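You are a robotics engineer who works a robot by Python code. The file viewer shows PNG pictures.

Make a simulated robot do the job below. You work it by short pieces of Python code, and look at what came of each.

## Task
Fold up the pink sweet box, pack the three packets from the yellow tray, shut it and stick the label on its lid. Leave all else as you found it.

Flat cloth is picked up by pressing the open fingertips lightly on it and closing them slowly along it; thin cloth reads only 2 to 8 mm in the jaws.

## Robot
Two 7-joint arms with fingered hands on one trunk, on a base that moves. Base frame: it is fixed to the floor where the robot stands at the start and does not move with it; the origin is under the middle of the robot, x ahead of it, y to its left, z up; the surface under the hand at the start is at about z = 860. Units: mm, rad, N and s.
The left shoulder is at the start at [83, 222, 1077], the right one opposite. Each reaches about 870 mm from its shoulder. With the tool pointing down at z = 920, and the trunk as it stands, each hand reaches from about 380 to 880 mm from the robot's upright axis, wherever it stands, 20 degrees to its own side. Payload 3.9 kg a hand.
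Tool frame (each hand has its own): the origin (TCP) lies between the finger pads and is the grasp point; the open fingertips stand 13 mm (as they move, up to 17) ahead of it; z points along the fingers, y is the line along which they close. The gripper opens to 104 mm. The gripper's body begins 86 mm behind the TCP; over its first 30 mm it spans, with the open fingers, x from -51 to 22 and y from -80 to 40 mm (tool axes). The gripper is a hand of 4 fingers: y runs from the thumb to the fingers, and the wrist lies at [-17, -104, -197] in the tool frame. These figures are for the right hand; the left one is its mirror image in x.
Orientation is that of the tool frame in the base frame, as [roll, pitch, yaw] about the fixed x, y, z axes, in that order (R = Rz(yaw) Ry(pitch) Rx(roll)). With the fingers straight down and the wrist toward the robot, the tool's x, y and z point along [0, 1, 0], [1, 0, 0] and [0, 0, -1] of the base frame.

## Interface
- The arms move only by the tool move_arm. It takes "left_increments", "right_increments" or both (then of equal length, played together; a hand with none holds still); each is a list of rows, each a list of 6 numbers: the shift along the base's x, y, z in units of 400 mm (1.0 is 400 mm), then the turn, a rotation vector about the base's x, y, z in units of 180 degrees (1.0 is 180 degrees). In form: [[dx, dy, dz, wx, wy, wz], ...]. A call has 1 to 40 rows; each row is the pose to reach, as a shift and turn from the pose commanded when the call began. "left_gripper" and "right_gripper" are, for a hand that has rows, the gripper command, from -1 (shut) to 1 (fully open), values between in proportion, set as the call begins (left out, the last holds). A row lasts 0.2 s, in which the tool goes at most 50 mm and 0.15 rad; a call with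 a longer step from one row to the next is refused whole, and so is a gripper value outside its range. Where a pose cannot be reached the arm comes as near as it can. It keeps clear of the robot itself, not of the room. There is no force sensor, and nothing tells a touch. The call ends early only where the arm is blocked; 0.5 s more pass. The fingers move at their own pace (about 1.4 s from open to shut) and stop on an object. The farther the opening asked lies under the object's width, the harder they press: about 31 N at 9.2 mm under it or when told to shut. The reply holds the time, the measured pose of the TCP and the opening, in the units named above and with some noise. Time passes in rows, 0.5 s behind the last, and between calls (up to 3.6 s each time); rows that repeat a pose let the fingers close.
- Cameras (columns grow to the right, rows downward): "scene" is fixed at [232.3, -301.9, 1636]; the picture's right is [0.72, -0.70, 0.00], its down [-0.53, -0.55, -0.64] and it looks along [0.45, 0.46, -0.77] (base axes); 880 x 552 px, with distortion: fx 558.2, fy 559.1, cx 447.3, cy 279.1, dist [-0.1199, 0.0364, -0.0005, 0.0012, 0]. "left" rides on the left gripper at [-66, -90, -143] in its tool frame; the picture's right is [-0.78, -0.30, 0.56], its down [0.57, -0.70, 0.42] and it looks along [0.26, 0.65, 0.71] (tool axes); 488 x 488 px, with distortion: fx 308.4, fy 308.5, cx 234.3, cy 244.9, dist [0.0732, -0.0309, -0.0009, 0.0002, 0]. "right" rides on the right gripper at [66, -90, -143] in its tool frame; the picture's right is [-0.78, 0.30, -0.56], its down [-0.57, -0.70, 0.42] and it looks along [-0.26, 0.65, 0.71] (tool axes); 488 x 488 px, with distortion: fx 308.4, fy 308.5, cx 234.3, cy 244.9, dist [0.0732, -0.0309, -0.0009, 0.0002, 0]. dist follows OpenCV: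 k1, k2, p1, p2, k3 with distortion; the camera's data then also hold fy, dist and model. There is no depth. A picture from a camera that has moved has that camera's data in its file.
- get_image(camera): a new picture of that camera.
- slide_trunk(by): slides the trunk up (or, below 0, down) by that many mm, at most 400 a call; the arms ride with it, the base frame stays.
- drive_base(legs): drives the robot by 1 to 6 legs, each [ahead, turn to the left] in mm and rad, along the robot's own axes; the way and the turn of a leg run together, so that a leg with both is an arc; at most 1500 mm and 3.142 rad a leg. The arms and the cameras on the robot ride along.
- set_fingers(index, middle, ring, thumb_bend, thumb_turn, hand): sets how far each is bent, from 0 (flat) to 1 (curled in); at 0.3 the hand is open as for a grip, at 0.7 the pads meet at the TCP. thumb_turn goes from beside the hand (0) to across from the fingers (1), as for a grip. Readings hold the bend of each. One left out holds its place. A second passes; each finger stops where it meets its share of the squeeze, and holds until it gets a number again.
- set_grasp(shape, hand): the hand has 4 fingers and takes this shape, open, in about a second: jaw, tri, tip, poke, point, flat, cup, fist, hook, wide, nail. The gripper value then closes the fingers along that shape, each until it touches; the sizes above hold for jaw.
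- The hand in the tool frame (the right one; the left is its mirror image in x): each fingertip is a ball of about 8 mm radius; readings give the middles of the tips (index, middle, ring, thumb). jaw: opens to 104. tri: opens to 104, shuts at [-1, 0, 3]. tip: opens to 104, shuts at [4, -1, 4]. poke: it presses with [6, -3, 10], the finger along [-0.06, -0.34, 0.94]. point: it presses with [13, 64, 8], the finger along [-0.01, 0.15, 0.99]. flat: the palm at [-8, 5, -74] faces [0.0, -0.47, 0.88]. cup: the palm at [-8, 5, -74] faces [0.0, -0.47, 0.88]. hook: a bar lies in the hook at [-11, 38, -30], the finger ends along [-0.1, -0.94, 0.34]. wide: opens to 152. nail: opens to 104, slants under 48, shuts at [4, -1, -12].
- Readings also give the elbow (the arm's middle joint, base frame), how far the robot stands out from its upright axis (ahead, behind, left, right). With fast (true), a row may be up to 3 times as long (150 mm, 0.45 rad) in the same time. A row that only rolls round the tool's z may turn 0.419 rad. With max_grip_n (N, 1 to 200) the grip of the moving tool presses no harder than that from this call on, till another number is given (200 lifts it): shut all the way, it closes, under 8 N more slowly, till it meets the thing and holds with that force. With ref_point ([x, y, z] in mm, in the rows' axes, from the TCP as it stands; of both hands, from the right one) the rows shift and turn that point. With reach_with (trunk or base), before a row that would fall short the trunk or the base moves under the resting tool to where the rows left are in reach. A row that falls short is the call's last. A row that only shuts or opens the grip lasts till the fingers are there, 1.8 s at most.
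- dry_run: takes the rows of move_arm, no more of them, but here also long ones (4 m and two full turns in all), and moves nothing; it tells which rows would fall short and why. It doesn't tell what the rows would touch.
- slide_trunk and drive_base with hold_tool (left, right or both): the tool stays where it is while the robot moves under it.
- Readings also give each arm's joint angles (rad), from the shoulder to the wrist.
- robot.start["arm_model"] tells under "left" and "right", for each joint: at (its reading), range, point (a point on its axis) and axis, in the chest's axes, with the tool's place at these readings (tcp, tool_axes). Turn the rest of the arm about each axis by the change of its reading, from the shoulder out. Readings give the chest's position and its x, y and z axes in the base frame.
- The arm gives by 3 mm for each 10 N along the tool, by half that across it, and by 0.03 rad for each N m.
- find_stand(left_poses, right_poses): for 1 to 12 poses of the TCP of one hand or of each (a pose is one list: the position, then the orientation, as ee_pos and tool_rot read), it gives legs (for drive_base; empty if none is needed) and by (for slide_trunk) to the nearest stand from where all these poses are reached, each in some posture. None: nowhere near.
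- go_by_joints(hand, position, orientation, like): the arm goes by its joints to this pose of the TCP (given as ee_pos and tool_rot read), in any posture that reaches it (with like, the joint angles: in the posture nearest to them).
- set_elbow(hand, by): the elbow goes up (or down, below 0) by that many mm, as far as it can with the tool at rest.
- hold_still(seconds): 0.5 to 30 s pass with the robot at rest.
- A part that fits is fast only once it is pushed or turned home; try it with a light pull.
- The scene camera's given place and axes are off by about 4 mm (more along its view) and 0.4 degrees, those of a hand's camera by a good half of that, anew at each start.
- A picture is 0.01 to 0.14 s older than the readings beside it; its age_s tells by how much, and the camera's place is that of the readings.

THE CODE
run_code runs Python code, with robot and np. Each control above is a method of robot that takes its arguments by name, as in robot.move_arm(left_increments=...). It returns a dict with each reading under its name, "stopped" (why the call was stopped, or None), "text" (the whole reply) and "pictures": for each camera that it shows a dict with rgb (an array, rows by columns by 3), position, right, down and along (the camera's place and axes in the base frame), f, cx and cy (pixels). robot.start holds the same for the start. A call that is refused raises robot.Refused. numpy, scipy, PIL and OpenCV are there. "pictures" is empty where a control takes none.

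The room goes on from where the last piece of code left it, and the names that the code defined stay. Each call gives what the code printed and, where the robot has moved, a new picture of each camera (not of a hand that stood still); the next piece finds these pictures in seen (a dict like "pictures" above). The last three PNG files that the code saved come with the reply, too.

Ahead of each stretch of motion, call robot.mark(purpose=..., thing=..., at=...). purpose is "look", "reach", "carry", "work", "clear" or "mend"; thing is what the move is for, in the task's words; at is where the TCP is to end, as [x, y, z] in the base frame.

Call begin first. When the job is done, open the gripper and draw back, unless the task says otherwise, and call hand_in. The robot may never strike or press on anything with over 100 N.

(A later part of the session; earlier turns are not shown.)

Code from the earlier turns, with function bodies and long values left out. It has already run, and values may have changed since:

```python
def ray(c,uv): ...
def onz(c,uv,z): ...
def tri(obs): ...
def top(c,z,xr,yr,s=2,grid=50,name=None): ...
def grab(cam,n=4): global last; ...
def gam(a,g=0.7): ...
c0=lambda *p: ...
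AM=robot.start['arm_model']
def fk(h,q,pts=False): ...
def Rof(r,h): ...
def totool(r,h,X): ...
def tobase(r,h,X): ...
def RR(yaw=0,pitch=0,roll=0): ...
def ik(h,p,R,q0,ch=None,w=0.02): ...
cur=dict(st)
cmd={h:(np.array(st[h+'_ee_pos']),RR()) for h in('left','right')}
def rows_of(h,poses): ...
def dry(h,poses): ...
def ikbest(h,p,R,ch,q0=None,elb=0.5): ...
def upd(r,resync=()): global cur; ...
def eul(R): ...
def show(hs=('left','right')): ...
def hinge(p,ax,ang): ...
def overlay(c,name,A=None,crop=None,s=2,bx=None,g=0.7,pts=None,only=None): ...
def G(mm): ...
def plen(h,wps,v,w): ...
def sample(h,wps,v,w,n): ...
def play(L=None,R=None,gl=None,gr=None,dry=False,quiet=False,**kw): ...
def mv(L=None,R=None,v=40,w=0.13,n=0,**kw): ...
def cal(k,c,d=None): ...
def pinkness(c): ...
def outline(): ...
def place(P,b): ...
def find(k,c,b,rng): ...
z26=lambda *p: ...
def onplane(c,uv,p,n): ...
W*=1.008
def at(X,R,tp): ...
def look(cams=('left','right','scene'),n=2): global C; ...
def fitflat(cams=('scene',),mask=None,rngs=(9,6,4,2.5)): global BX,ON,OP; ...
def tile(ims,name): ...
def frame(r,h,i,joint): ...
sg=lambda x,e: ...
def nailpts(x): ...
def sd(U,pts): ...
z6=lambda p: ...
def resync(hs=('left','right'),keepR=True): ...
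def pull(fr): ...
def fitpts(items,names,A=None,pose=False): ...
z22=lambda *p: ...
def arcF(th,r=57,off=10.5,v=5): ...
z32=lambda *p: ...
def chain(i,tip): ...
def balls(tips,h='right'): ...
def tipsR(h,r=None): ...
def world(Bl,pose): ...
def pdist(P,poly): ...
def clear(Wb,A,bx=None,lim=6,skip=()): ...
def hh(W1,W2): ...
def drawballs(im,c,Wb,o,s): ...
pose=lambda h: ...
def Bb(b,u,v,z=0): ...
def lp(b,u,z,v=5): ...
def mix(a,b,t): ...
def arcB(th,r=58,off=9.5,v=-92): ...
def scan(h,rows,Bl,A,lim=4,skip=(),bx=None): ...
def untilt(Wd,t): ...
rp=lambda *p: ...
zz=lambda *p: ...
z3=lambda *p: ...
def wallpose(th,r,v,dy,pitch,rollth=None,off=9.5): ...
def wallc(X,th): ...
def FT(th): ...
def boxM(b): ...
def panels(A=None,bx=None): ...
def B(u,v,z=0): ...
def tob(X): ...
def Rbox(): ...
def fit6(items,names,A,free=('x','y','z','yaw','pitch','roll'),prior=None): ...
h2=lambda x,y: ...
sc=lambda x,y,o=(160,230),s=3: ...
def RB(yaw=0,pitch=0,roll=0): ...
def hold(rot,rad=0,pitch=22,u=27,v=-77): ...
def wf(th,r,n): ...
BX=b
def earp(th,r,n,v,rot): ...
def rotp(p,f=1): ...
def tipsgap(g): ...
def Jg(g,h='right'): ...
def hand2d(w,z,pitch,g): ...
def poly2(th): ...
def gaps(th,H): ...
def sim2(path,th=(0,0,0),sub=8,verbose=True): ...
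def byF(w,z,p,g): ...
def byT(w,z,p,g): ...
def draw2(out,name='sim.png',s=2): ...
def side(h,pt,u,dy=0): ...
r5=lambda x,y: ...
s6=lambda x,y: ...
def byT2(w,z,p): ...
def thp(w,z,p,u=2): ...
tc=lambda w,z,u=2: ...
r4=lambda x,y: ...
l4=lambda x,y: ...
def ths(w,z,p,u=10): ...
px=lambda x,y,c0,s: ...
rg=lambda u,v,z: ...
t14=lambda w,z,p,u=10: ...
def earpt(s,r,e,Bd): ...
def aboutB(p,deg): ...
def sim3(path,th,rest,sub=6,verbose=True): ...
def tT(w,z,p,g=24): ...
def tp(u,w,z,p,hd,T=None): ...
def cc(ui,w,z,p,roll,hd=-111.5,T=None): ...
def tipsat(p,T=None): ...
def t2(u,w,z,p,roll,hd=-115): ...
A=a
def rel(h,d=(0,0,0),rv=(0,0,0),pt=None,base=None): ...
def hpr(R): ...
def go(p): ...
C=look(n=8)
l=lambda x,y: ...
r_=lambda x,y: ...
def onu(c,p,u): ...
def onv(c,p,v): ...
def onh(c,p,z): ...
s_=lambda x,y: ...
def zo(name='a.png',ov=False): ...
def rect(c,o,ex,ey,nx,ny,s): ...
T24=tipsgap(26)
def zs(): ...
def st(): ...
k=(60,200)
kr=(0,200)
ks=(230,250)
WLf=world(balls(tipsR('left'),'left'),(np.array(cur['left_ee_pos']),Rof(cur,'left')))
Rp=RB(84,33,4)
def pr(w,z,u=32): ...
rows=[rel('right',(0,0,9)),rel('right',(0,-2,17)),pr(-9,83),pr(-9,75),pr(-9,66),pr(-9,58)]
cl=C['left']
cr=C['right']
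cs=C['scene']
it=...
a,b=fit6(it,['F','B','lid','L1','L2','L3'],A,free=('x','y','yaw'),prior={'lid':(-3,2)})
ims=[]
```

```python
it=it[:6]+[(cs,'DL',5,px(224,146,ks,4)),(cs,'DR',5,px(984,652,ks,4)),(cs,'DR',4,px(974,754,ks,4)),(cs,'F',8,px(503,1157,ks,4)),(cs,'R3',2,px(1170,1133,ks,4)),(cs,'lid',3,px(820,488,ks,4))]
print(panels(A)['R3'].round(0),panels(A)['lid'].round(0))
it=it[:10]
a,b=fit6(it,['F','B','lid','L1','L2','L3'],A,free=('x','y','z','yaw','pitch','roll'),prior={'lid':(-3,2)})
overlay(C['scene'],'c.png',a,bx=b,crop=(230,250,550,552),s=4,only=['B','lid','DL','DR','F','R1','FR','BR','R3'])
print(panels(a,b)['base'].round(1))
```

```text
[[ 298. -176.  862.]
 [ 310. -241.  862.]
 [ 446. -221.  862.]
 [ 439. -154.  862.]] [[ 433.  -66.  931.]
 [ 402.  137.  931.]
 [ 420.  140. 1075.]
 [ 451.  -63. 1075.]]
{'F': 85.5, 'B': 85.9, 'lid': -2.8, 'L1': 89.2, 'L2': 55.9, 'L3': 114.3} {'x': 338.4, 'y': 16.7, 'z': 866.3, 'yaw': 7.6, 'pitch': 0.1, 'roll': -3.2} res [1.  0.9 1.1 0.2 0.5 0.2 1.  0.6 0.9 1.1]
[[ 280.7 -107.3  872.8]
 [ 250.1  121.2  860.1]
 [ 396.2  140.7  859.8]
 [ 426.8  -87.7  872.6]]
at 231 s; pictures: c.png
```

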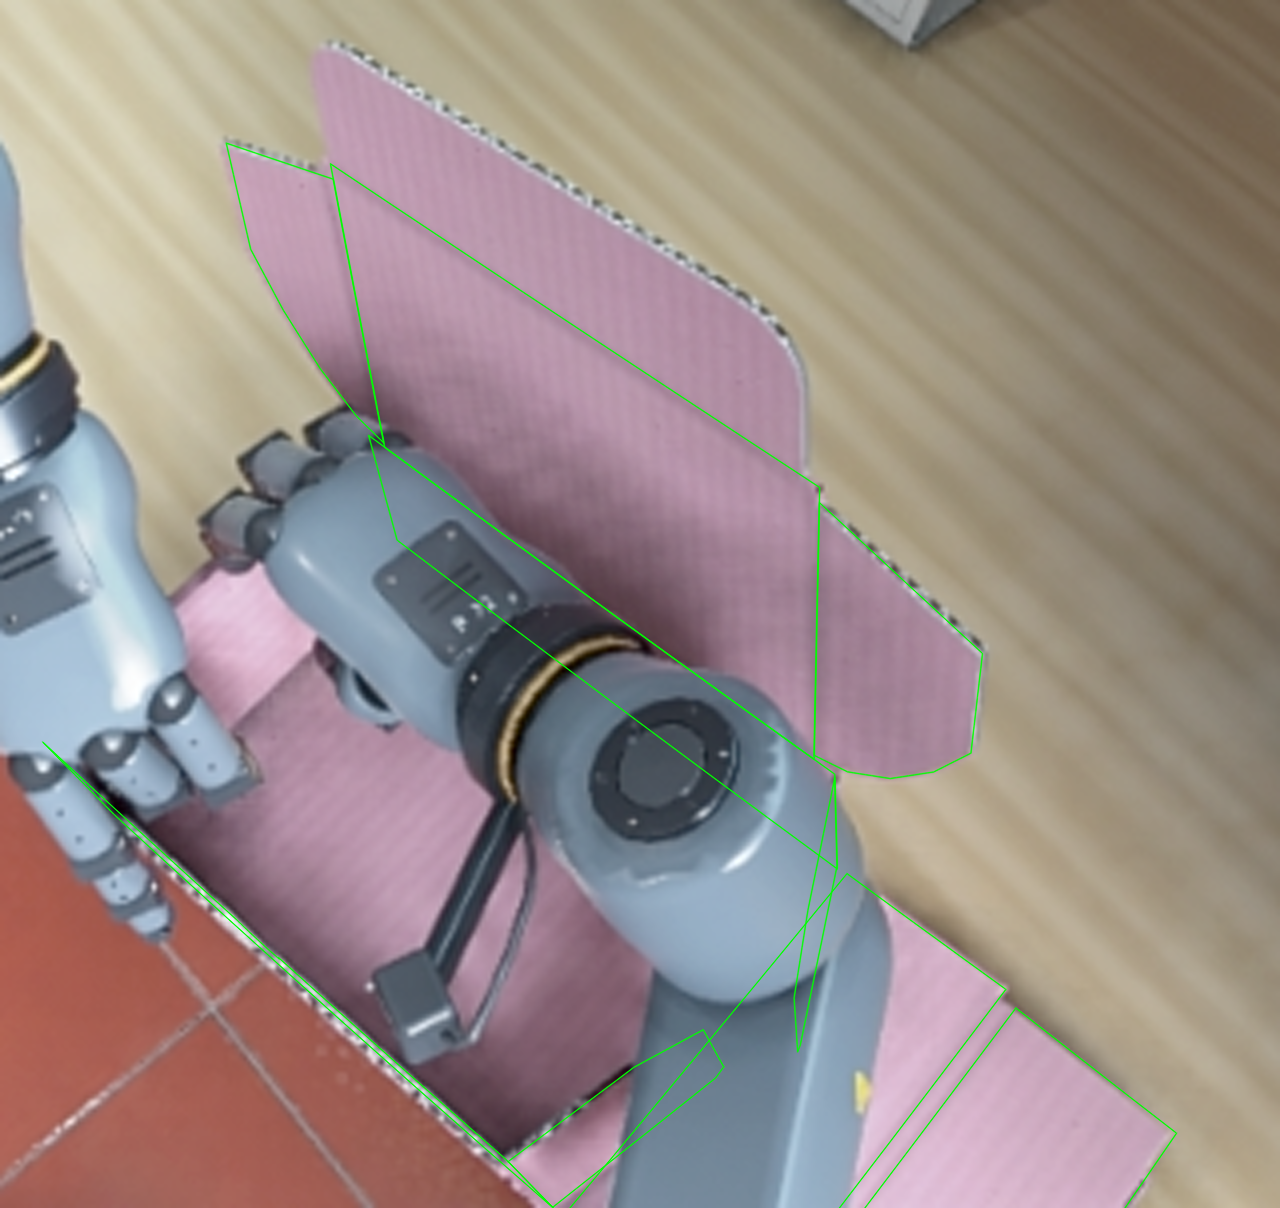

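```python
BX.update(x=338.4,y=15.5,yaw=7.6,z=862.4,pitch=0,roll=0);A.update(a);A.update(L2=72,L3=96)
def lg(u,w,z,hd=-92,p=0,ro=6): return (B(u,W+w,z),RB(hd,p,ro))
BL_=balls(tipsR('left'),'left')
pR=rel('right',(0,-4.5,4))
WRt=world(balls(tipsR('right'),'right'),(np.array(cur['right_ee_pos'])+Rbox()@[0,-4.5,0],Rof(cur,'right')))
for g,z in ((50,88),(50,48),(8,26)):
    P=lg(-49,-3,z);Wd=world(Jg(g,'left'),P);print(g,z,hh(Wd,WRt),clear(Wd,A,None,8),ikbest('left',P[0],P[1],np.array(cur['chest position']),cur['left_joint angles'])[0].round(2))
up1=[rel('left',(0,0,z)) for z in (14,30,48)]
print([hh(world(BL_,p),WRt) for p in up1])
```

```text
50 88 ('ring0', 'index0', 10.3) {} [ 0.37  1.03 -0.47  2.28  1.38 -1.21 -0.54]
50 48 ('palm', 'index0', 11.7) {'F': ('index1', 5.9)} [ 0.32  1.   -0.54  2.24  1.3  -1.16 -0.59]
8 26 ('palm', 'index1', 8.7) {'F': ('index0', 3.2), 'FL': ('indexT', 1.3), 'L1': ('thumbT', -0.0), 'L3': ('middleT', -8.3)} [ 0.31  0.99 -0.58  2.21  1.27 -1.12 -0.62]
[('palm', 'index0', 26.8), ('palm', 'index0', 29.2), ('ring0', 'palm', 34.7)]
at 231 s; pictures: none, as the robot has not moved
```

```python
robot.mark(purpose='mend',thing='pink sweet box: grip the left side wall anew',at=[float(x) for x in lg(-49,-3,26)[0].round()])
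play(L=up1,R=[rel('right',(0,-2.5,2)),pR],quiet=True)
rows=sample('left',[lg(-49,-3,90,-93)],20,0.1,4)
play(L=rows,gl=50);show(['right'])
look(n=3);st()
overlay(C['right'],'a.png',None,crop=(0,200,290,440),s=6,g=0.7)
overlay(C['left'],'b.png',None,crop=(60,200,340,488),s=5,g=0.7)
overlay(C['scene'],'c.png',A,crop=(230,250,550,552),s=4,only=['B','lid','DL','DR','F','R1','FR','BR','R3'])
```

```text
t 233.7 stopped None chest [-179.1, -0.4, 1222.8]
left [275.0, 117.5, 953.5] err [ 0.  -2.9  1.1] [0.001 0.008 0.012] gap 49.3 jaw q [0.48, 1.16, -0.6, 2.29, 1.46, -1.09, -0.51]
    tips [[-9.9, 32.8, 5.4], [11.3, 33.6, 3.8], [32.4, 33.7, 0.5], [-0.6, -33.6, 3.5]] bend [0.5, 0.51, 0.51, 0.51, 1.0]
    base [[268.7, 84.0, 947.1], [289.7, 85.1, 950.8], [310.3, 86.9, 956.1], [271.7, 150.9, 950.0]]
t 233.7 stopped None chest [-179.1, -0.4, 1222.8]
right [344.2, 101.5, 928.6] err [-0.3  2.6 11. ] [ 0.025 -0.002 -0.003] gap 25.4 jaw q [0.64, 0.42, -0.74, 1.24, -1.17, 0.97, 1.77]
    tips [[8.5, 20.9, 4.2], [-11.4, 20.1, 4.0], [-31.2, 21.4, 0.0], [-0.1, -21.4, 2.6]] bend [0.6, 0.61, 0.6, 0.61, 1.0]
    base [[336.1, 121.0, 937.5], [355.9, 120.5, 935.9], [376.0, 119.5, 938.5], [343.5, 85.3, 914.4]]
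L [[-60.0, -38.3, 84.7], [-39.1, -39.9, 88.4], [-18.4, -40.9, 93.7], [-48.3, 27.7, 87.6]] 
R [[11.7, -10.5, 75.1], [31.3, -13.7, 73.5], [51.0, -17.3, 76.1], [14.3, -46.9, 52.0]]
at 234 s; pictures: scene, left, a.png, b.png, c.png
```

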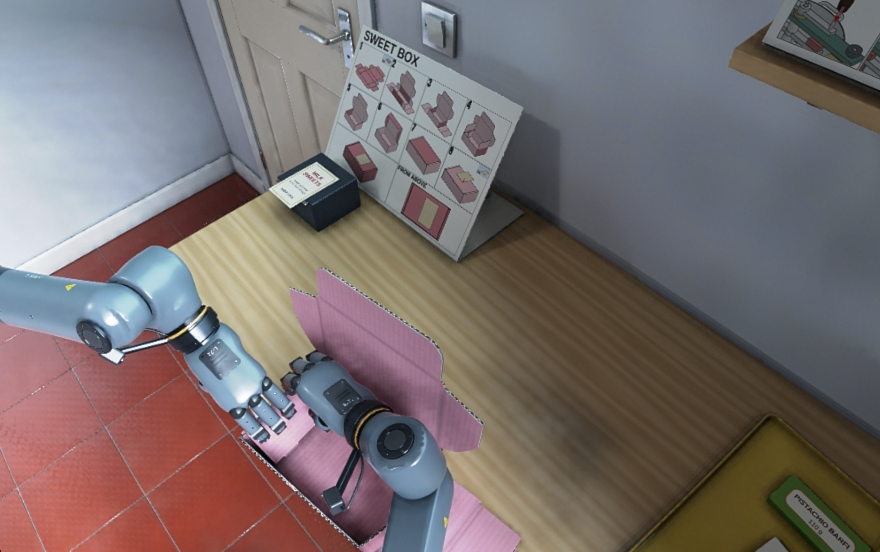

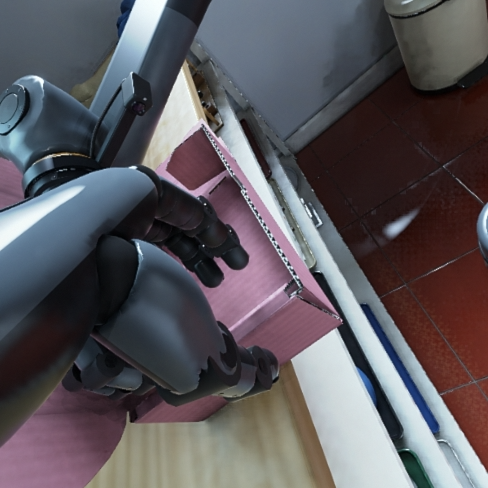

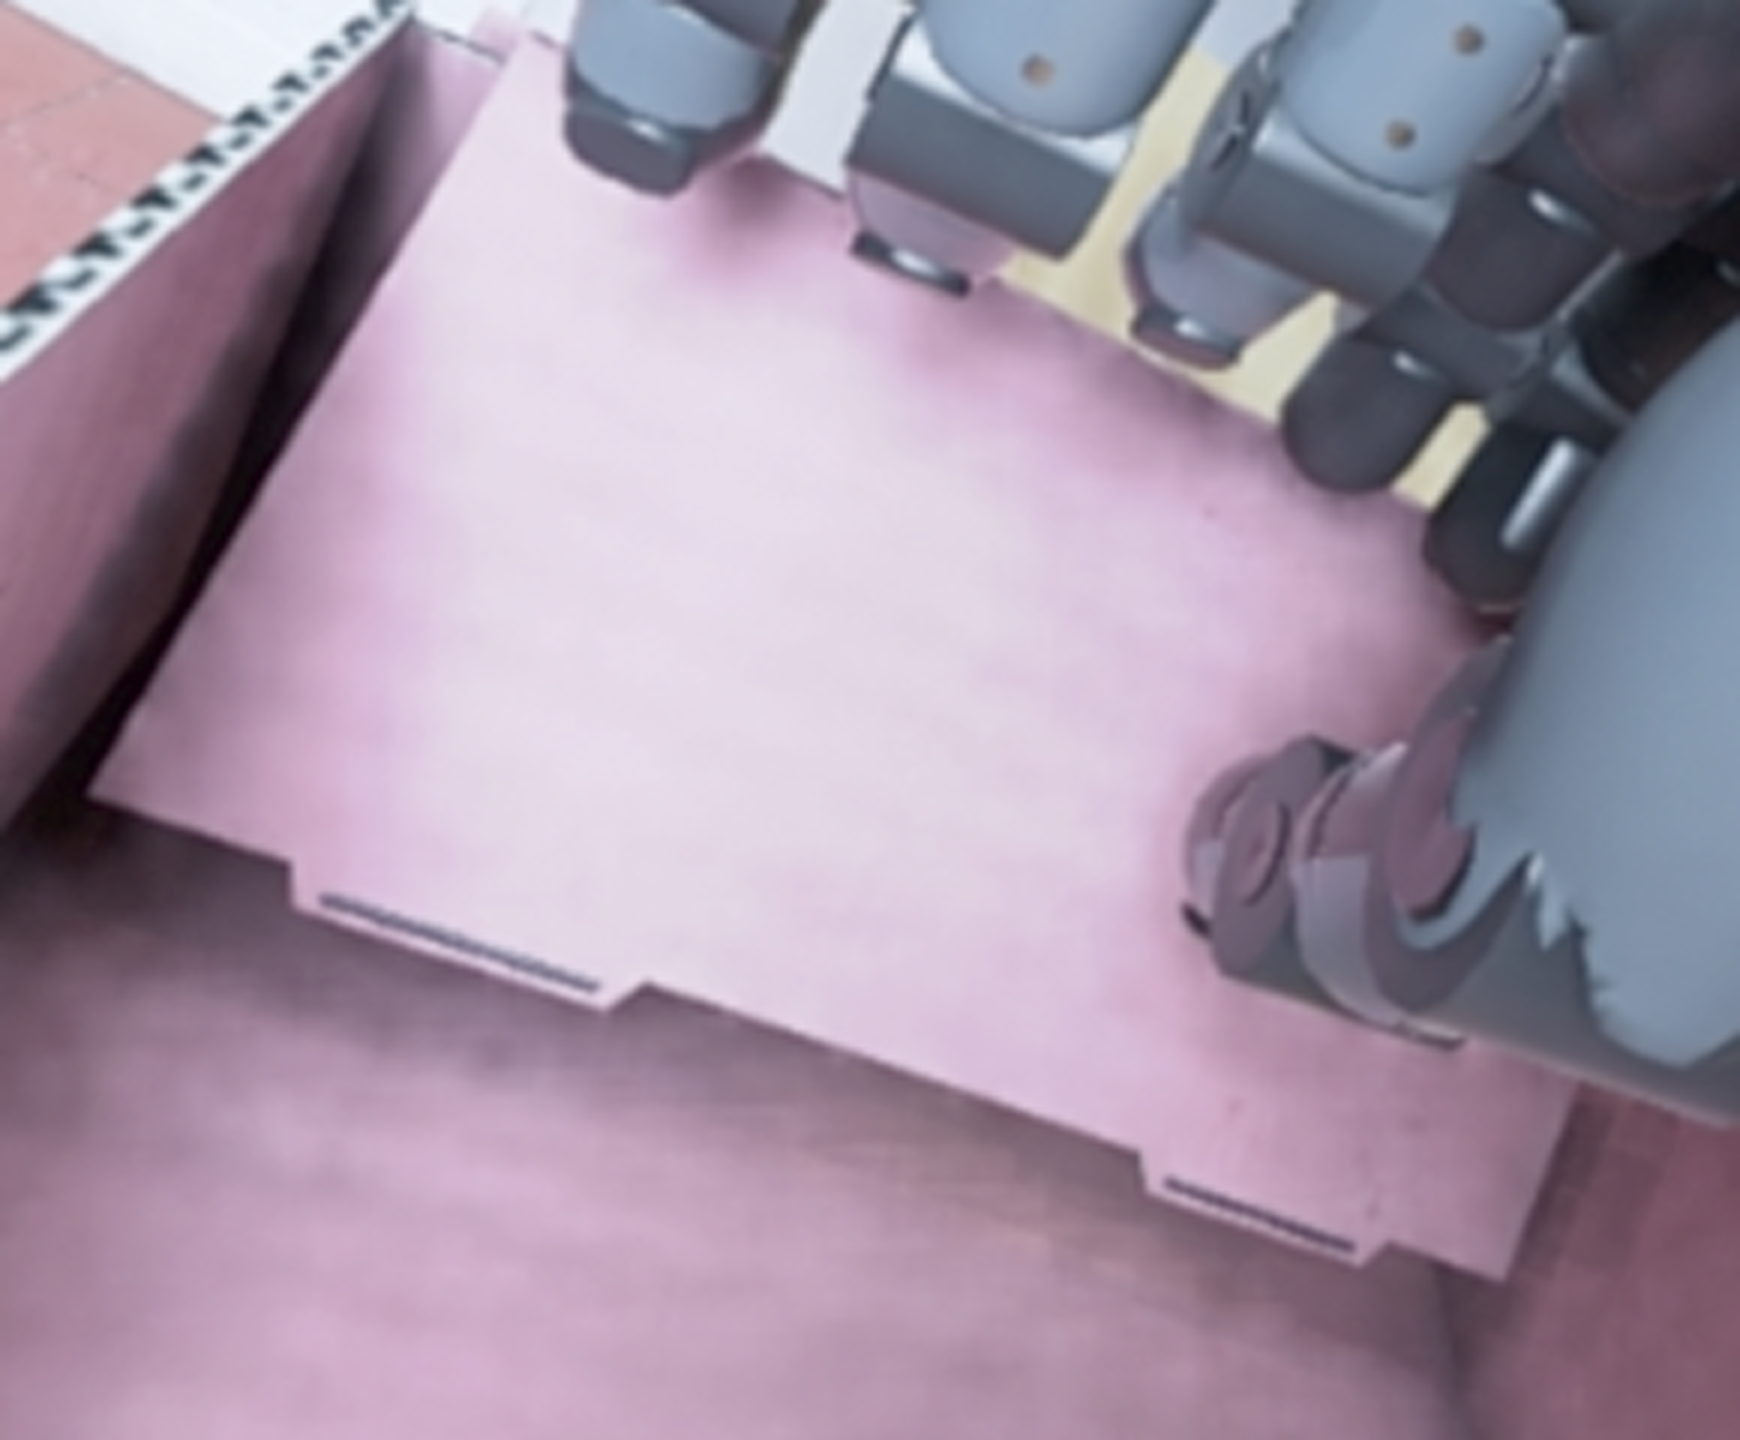

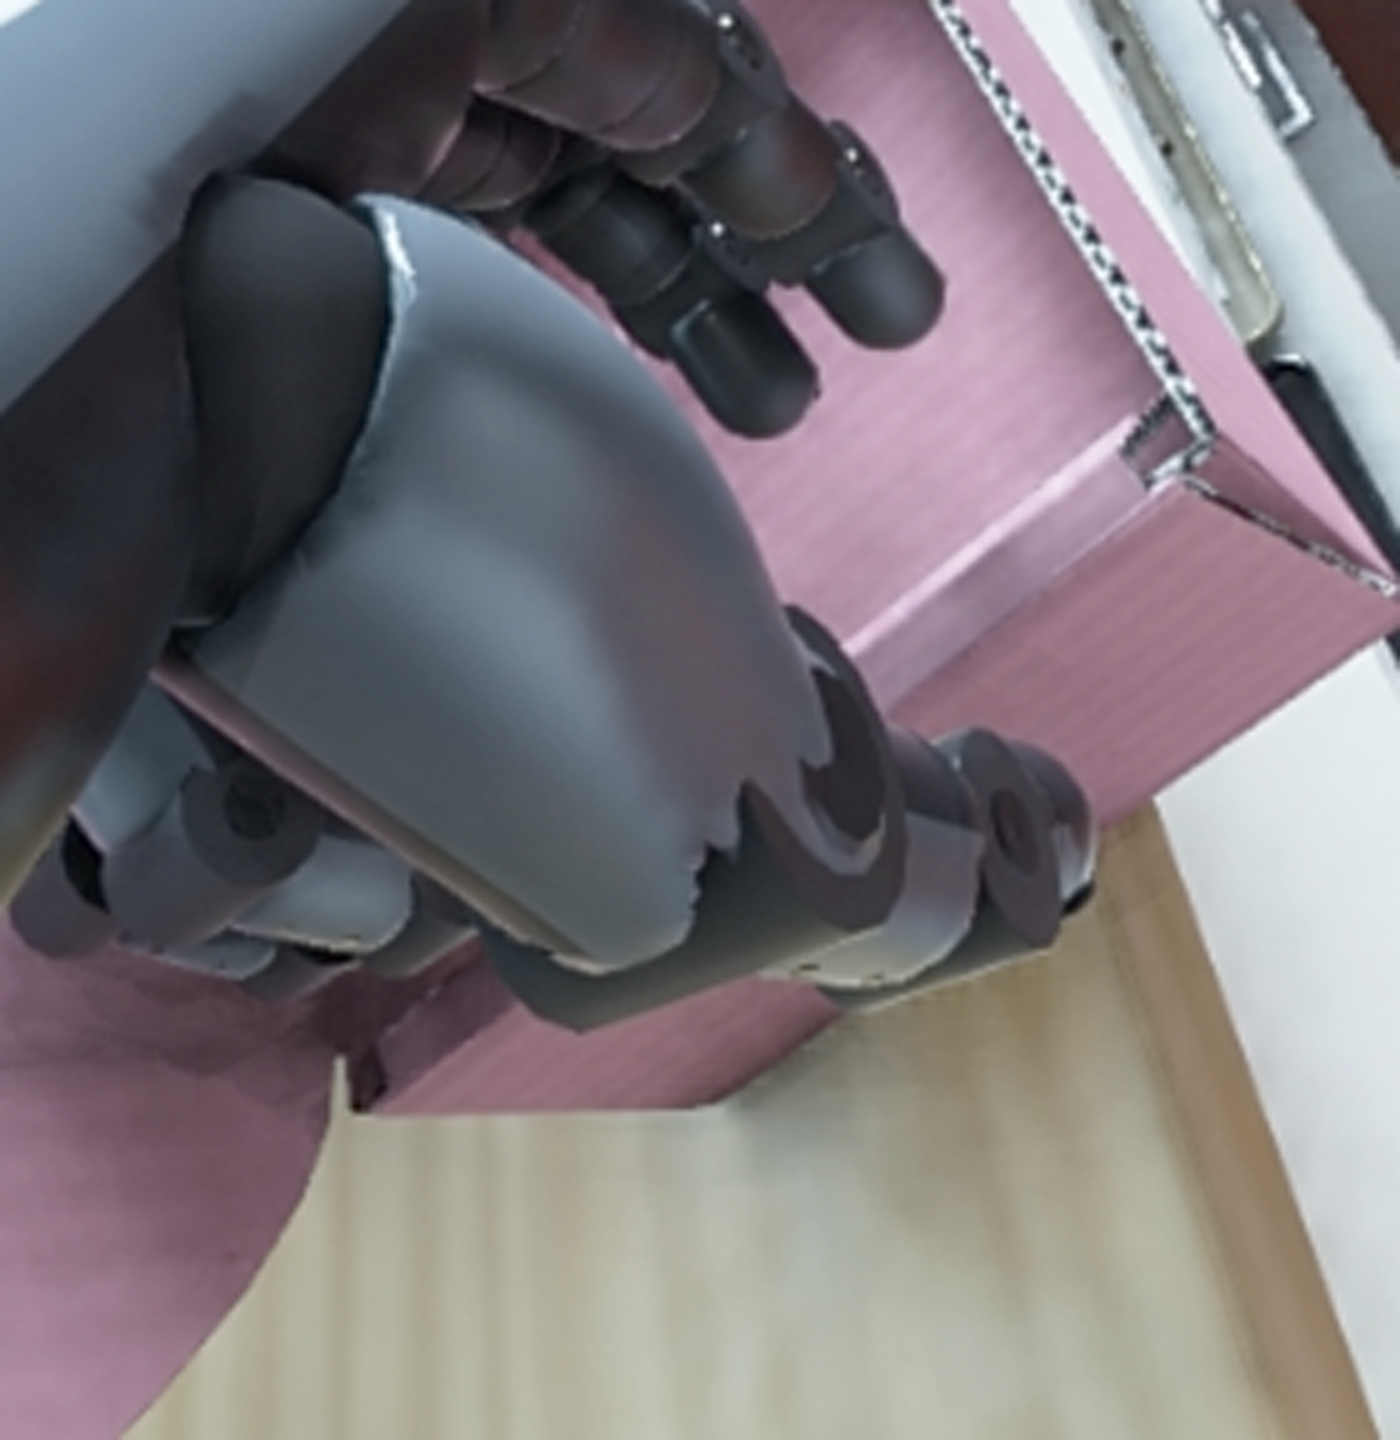

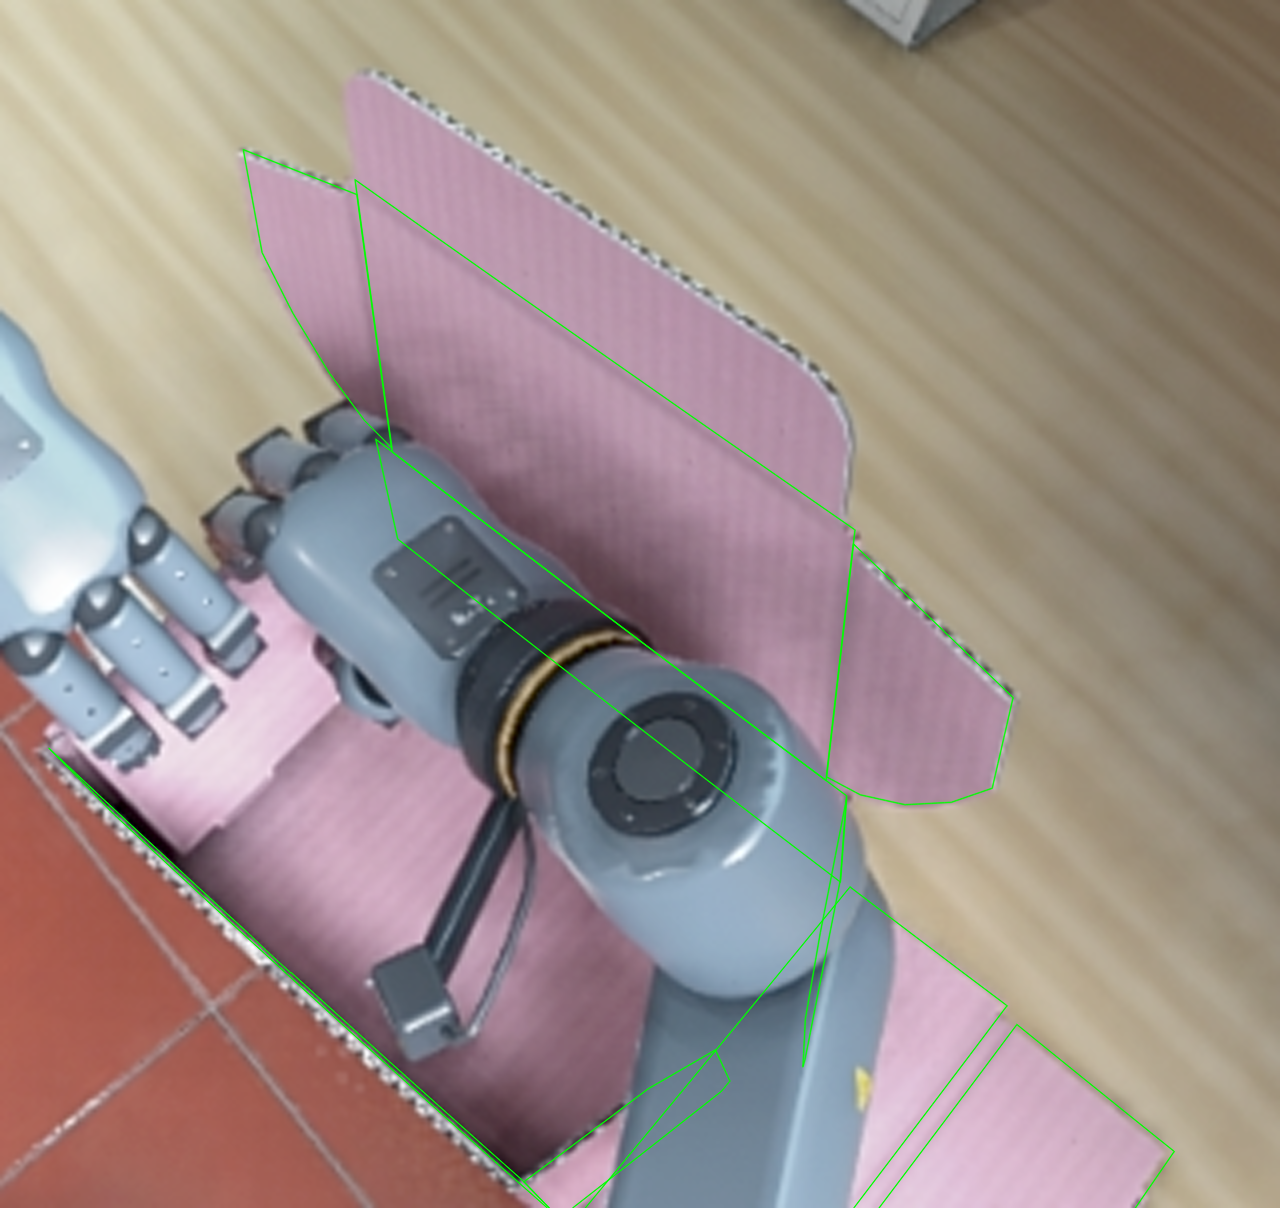

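```python
C['left']=cal('left',grab('left',8));cl=C['left'];cr=C['right'];cs=C['scene']
it=[(cl,'L1',1,px(1186,478,k,5)),(cl,'L2',1,px(1127,445,k,5)),(cl,'F',2,px(1208,430,k,5)),(cl,'L1',2,px(357,1112,k,5)),(cl,'L1',3,px(705,1107,k,5)),(cl,'L1',0,(342,322)),
    (cr,'L3',1,px(88,797,kr,6)),(cr,'L3',2,px(1503,1280,kr,6)),(cr,'L3',0,px(525,35,kr,6)),(cr,'F',2,px(408,8,kr,6)),(cs,'L3',1,px(187,852,ks,4)),
    (cs,'DL',5,px(241,150,ks,4)),(cs,'DR',5,px(1015,695,ks,4)),(cs,'DR',4,px(993,790,ks,4)),(cs,'F',8,px(515,1185,ks,4))]
a,b=fit6(it,['F','B','lid','L1','L2','L3'],A,free=('x','y','z','yaw','pitch','roll'),prior={'lid':(-3,2)})
a,b=fit6(it,['F','B','lid','L1','L2','L3'],A,free=('x','y','yaw'),prior={'lid':(-3,2)})
BX.update(b);A.update(a);st()
ims=[overlay(cl,None,None,crop=(270,265,315,310),s=14)]
for l2 in (70,95):
    aa=dict(a);aa['L3']+=aa['L2']-l2;aa['L2']=l2
    ims.append(overlay(cl,None,aa,crop=(270,265,315,310),s=14,bx=b,only=['L1','L2','L3','FL']))
tile(ims,'a.png')
```

```text
{'F': 84.5, 'B': 85.3, 'lid': -3.3, 'L1': 90.4, 'L2': 84.8, 'L3': 59.4} {'x': 337.3, 'y': 16.6, 'z': 862.0, 'yaw': 7.9, 'pitch': -0.6, 'roll': 0.6} res [2.7 1.6 0.9 3.1 1.1 0.6 0.3 3.1 2.4 1.1 2.1 0.7 0.5 0.7 1.2]
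{'F': 84.1, 'B': 85.8, 'lid': -3.3, 'L1': 90.4, 'L2': 82.9, 'L3': 61.3} {'x': 336.9, 'y': 15.8, 'z': 862.4, 'yaw': 7.8, 'pitch': 0.0, 'roll': 0.0} res [3.5 2.4 1.  4.5 2.9 1.  0.7 1.  1.6 1.2 2.2 0.3 0.9 1.4 0.6]
L [[-58.3, -38.5, 84.7], [-37.4, -40.3, 88.4], [-16.7, -41.3, 93.7], [-46.2, 27.4, 87.6]] 
R [[13.5, -11.0, 75.1], [33.1, -14.3, 73.5], [52.8, -18.0, 76.1], [16.0, -47.4, 52.0]]
at 234 s; pictures: a.png
```

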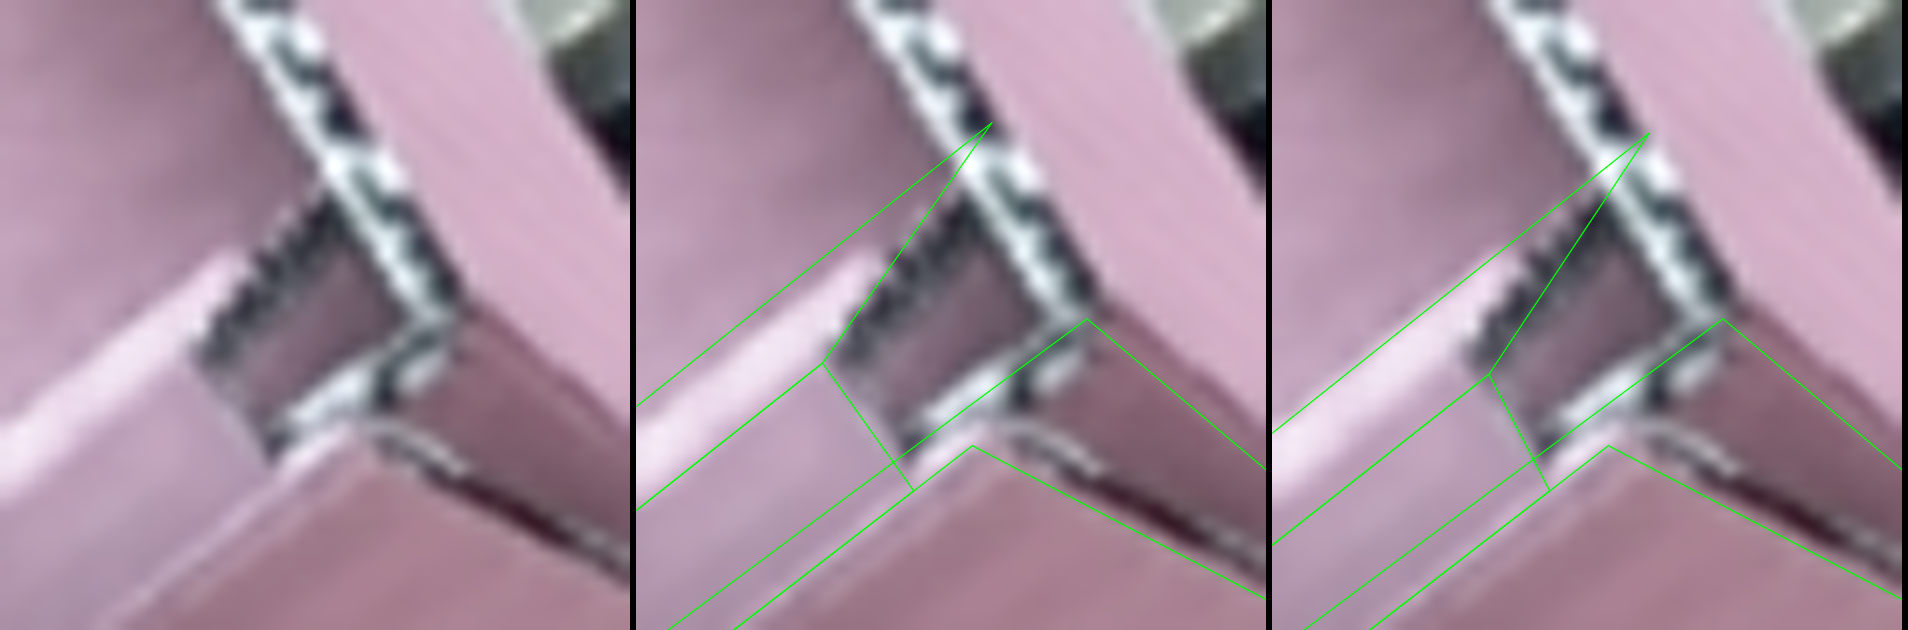

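```python
print(np.round(AM['left']['range'],2).tolist(),np.round(AM['right']['range'],2).tolist())
BX0=dict(BX);ch=np.array(cur['chest position'])
BX.update(x=350,y=12,yaw=-12)
AA=dict(A);AA.update(F=90,B=90,lid=-1,L1=91.5,L2=60,L3=80)
def anch(g,zt,u,hd=-90,ro=0,wt=8.2):
    T=tipsgap(g)*[-1,1,1];d=T[1]-T[3];L=np.hypot(d[1],d[2])
    p=-np.degrees(np.arcsin((zt-9)/L)-np.arctan2(d[2],d[1]))
    return at(B(u,W+wt,zt),RB(hd,p,ro),T[3]),p,T
for g,zt,hd,ro in ((60,35,-90,0),(60,45,-90,0),(70,40,-90,0),(70,40,-95,0),(70,40,-100,0),(80,45,-90,0)):
    P,p,T=anch(g,zt,-47,hd,ro);Wl=world(Jg(g,'left'),P)
    q,e1,e2,m=ikbest('left',P[0],P[1],ch,cur['left_joint angles'])
    print(g,zt,hd,round(p,1),(tipsat(P,T)-[0,W,0]).round(0).tolist(),clear(Wl,AA,None,4),q.round(2),round(e1,1),round(m,2))
    for hd2,p2,u2 in ((84,33,32),(80,40,36)):
        Pr=at(B(u2,W-7,76),RB(hd2,p2,3),T24[1]);print('    ',hh(Wl,world(Jg(26),Pr)),clear(world(Jg(26),Pr),AA,None,12,skip=('L1','L2','L3','BL')),ikbest('right',Pr[0],Pr[1],ch,cur['right_joint angles'])[0].round(2))
BX.update(BX0)
```

```text
[[-1.15, 2.97], [-0.4, 2.57], [-2.57, 2.57], [0.03, 2.51], [-2.86, 2.86], [-2.01, 2.01], [-3.0, 3.0]] [[-1.15, 2.97], [-0.4, 2.57], [-2.57, 2.57], [0.03, 2.51], [-2.86, 2.86], [-2.01, 2.01], [-3.0, 3.0]]
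60 35 -90 -17.4 [[-57.0, -65.0, 9.0], [-36.0, -65.0, 9.0], [-14.0, -66.0, 13.0], [-47.0, 8.0, 35.0]] {'base': ('indexT', -0.3), 'F': ('index0', 3.9), 'FL': ('thumb1', -3.2), 'L1': ('thumb1', -6.0), 'L2': ('thumb1', -5.9), 'L3': ('thumb1', -3.2), 'table': ('middleT', 3.1)} [ 0.93  0.94 -1.08  1.91  1.47 -1.26 -0.72] 0.0 0.61
     ('palm', 'index0', -3.9) {'lid': ('palm', 3.9), 'DL': ('ring1', 9.4), 'DR': ('wrist', 7.8)} [ 0.69  0.56 -0.89  1.36 -1.16  0.56  1.97]
     ('palm', 'thumb0', -3.9) {'B': ('ringT', 11.6), 'lid': ('palm', 5.5), 'DL': ('ring1', 7.1)} [ 0.53  0.46 -0.75  1.37 -1.17  0.52  1.84]
60 45 -90 -25.4 [[-57.0, -61.0, 9.0], [-36.0, -61.0, 9.0], [-14.0, -62.0, 13.0], [-47.0, 8.0, 45.0]] {'base': ('indexT', -0.3), 'F': ('index0', 3.9), 'FL': ('thumb2', -1.8), 'L1': ('thumb2', -4.5), 'L2': ('thumb1', -4.4), 'L3': ('thumb1', -3.3), 'table': ('middleT', 3.1)} [ 1.05  0.92 -1.2   1.92  1.42 -1.3  -0.61] 0.0 0.59
     ('palm', 'thumb0', -7.0) {'lid': ('palm', 3.9), 'DL': ('ring1', 9.4), 'DR': ('wrist', 7.8)} [ 0.69  0.56 -0.89  1.36 -1.16  0.56  1.97]
     ('palm', 'thumb0', -9.2) {'B': ('ringT', 11.6), 'lid': ('palm', 5.5), 'DL': ('ring1', 7.1)} [ 0.53  0.46 -0.75  1.37 -1.17  0.52  1.84]
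70 40 -90 -18.5 [[-57.0, -74.0, 9.0], [-36.0, -74.0, 9.0], [-14.0, -75.0, 13.0], [-47.0, 8.0, 40.0]] {'base': ('indexT', -0.3), 'F': ('index0', 3.8), 'FL': ('thumb1', -2.8), 'L1': ('thumb1', -7.7), 'L2': ('thumb1', -7.7), 'L3': ('thumb1', -3.6), 'table': ('middleT', 3.1)} [ 0.96  0.93 -1.1   1.91  1.46 -1.27 -0.69] 0.0 0.6
     ('palm', 'thumb0', -6.3) {'lid': ('palm', 3.9), 'DL': ('ring1', 9.4), 'DR': ('wrist', 7.8)} [ 0.69  0.56 -0.89  1.36 -1.16  0.56  1.97]
     ('palm', 'thumb0', -7.2) {'B': ('ringT', 11.6), 'lid': ('palm', 5.5), 'DL': ('ring1', 7.1)} [ 0.53  0.46 -0.75  1.37 -1.17  0.52  1.84]
70 40 -95 -18.5 [[-64.0, -73.0, 9.0], [-43.0, -74.0, 9.0], [-21.0, -78.0, 13.0], [-47.0, 8.0, 40.0]] {'base': ('indexT', -0.3), 'F': ('index0', -4.2), 'FL': ('thumb1', -2.8), 'L1': ('thumb1', -7.6), 'L2': ('thumb1', -7.6), 'L3': ('thumb1', -3.4), 'table': ('middleT', 3.1)} [ 0.97  0.93 -1.11  1.92  1.49 -1.28 -0.77] 0.0 0.6
     ('palm', 'palm', -0.8) {'lid': ('palm', 3.9), 'DL': ('ring1', 9.4), 'DR': ('wrist', 7.8)} [ 0.69  0.56 -0.89  1.36 -1.16  0.56  1.97]
     ('palm', 'thumb0', -2.3) {'B': ('ringT', 11.6), 'lid': ('palm', 5.5), 'DL': ('ring1', 7.1)} [ 0.53  0.46 -0.75  1.37 -1.17  0.52  1.84]
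70 40 -100 -18.5 [[-71.0, -71.0, 9.0], [-50.0, -74.0, 9.0], [-29.0, -80.0, 13.0], [-47.0, 8.0, 40.0]] {'base': ('indexT', -0.3), 'F': ('index0', -11.8), 'FL': ('thumb1', -2.7), 'L1': ('thumb1', -7.5), 'L2': ('thumb1', -7.5), 'L3': ('thumb1', -3.2), 'table': ('middleT', 3.1)} [ 0.98  0.94 -1.12  1.92  1.52 -1.29 -0.86] 0.0 0.59
     ('palm', 'palm', 3.6) {'lid': ('palm', 3.9), 'DL': ('ring1', 9.4), 'DR': ('wrist', 7.8)} [ 0.69  0.56 -0.89  1.36 -1.16  0.56  1.97]
     ('palm', 'palm', 2.8) {'B': ('ringT', 11.6), 'lid': ('palm', 5.5), 'DL': ('ring1', 7.1)} [ 0.53  0.46 -0.75  1.37 -1.17  0.52  1.84]
80 45 -90 -19.9 [[-58.0, -82.0, 9.0], [-36.0, -82.0, 9.0], [-13.0, -83.0, 13.0], [-47.0, 8.0, 45.0]] {'base': ('indexT', -0.3), 'F': ('index0', 3.7), 'FL': ('thumb2', -3.4), 'L1': ('thumb2', -6.1), 'L2': ('thumb2', -5.8), 'L3': ('thumb1', -4.9), 'table': ('middleT', 3.1)} [ 0.98  0.92 -1.12  1.92  1.45 -1.28 -0.66] 0.0 0.6
     ('palm', 'thumb0', -8.3) {'lid': ('palm', 3.9), 'DL': ('ring1', 9.4), 'DR': ('wrist', 7.8)} [ 0.69  0.56 -0.89  1.36 -1.16  0.56  1.97]
     ('palm', 'thumb0', -10.6) {'B': ('ringT', 11.6), 'lid': ('palm', 5.5), 'DL': ('ring1', 7.1)} [ 0.53  0.46 -0.75  1.37 -1.17  0.52  1.84]
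at 234 s; pictures: none, as the robot has not moved
```

```python
robot.mark(purpose='mend',thing='pink sweet box: hold the left side wall',at=[float(x) for x in lg(-49,-2,27,-93)[0].round()])
play(L=[lg(-49,-1,z,-93) for z in (76,60,47)],quiet=True)
p0=cmd['right']
play(L=[lg(-49,-1,z,-93) for z in (42,36,31,28,27,27)],R=[rel('right',(0,1,z),base=p0) for z in (2,5,7)],gl=0,max_grip_n=15)
look(n=3);st()
overlay(C['right'],'a.png',None,crop=(0,200,290,440),s=6,g=0.7)
overlay(C['left'],'b.png',None,crop=(60,200,340,488),s=5,g=0.7)
```

```text
t 236.2 stopped None chest [-178.0, 0.4, 1221.3]
left [272.4, 122.2, 888.1] err [-0.4 -0.3 -1.3] [0.002 0.012 0.007] gap 32.9 jaw q [0.41, 1.11, -0.7, 2.22, 1.34, -1.0, -0.58]
    tips [[-9.1, 26.0, 3.0], [11.1, 25.0, 3.5], [31.5, 23.5, 0.0], [-0.6, -13.4, -0.1]] bend [0.57, 0.58, 0.59, 0.62, 1.0]
    base [[266.0, 95.5, 884.2], [286.0, 98.3, 885.6], [305.8, 101.6, 891.0], [270.6, 135.5, 888.2]]
right [345.5, 99.1, 925.2] err [ 1.1 -0.8  0.6] [ 0.003 -0.004 -0.003] gap 24.4 jaw q [0.65, 0.43, -0.75, 1.25, -1.18, 0.96, 1.79]
    tips [[9.2, 19.7, 3.6], [-11.5, 20.1, 3.2], [-31.2, 21.4, 0.0], [-0.1, -21.4, 2.6]] bend [0.6, 0.6, 0.6, 0.61, 1.0]
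    base [[336.7, 117.5, 933.5], [357.4, 117.8, 932.7], [377.2, 117.3, 934.8], [344.8, 82.6, 911.3]]
L [[-59.4, -26.7, 21.8], [-39.2, -26.7, 23.2], [-19.1, -26.1, 28.6], [-49.4, 12.2, 25.8]] 
R [[13.6, -14.6, 71.1], [34.2, -17.2, 70.3], [53.8, -20.4, 72.4], [16.9, -50.3, 48.9]]
at 236 s; pictures: scene, right, left, a.png, b.png
```

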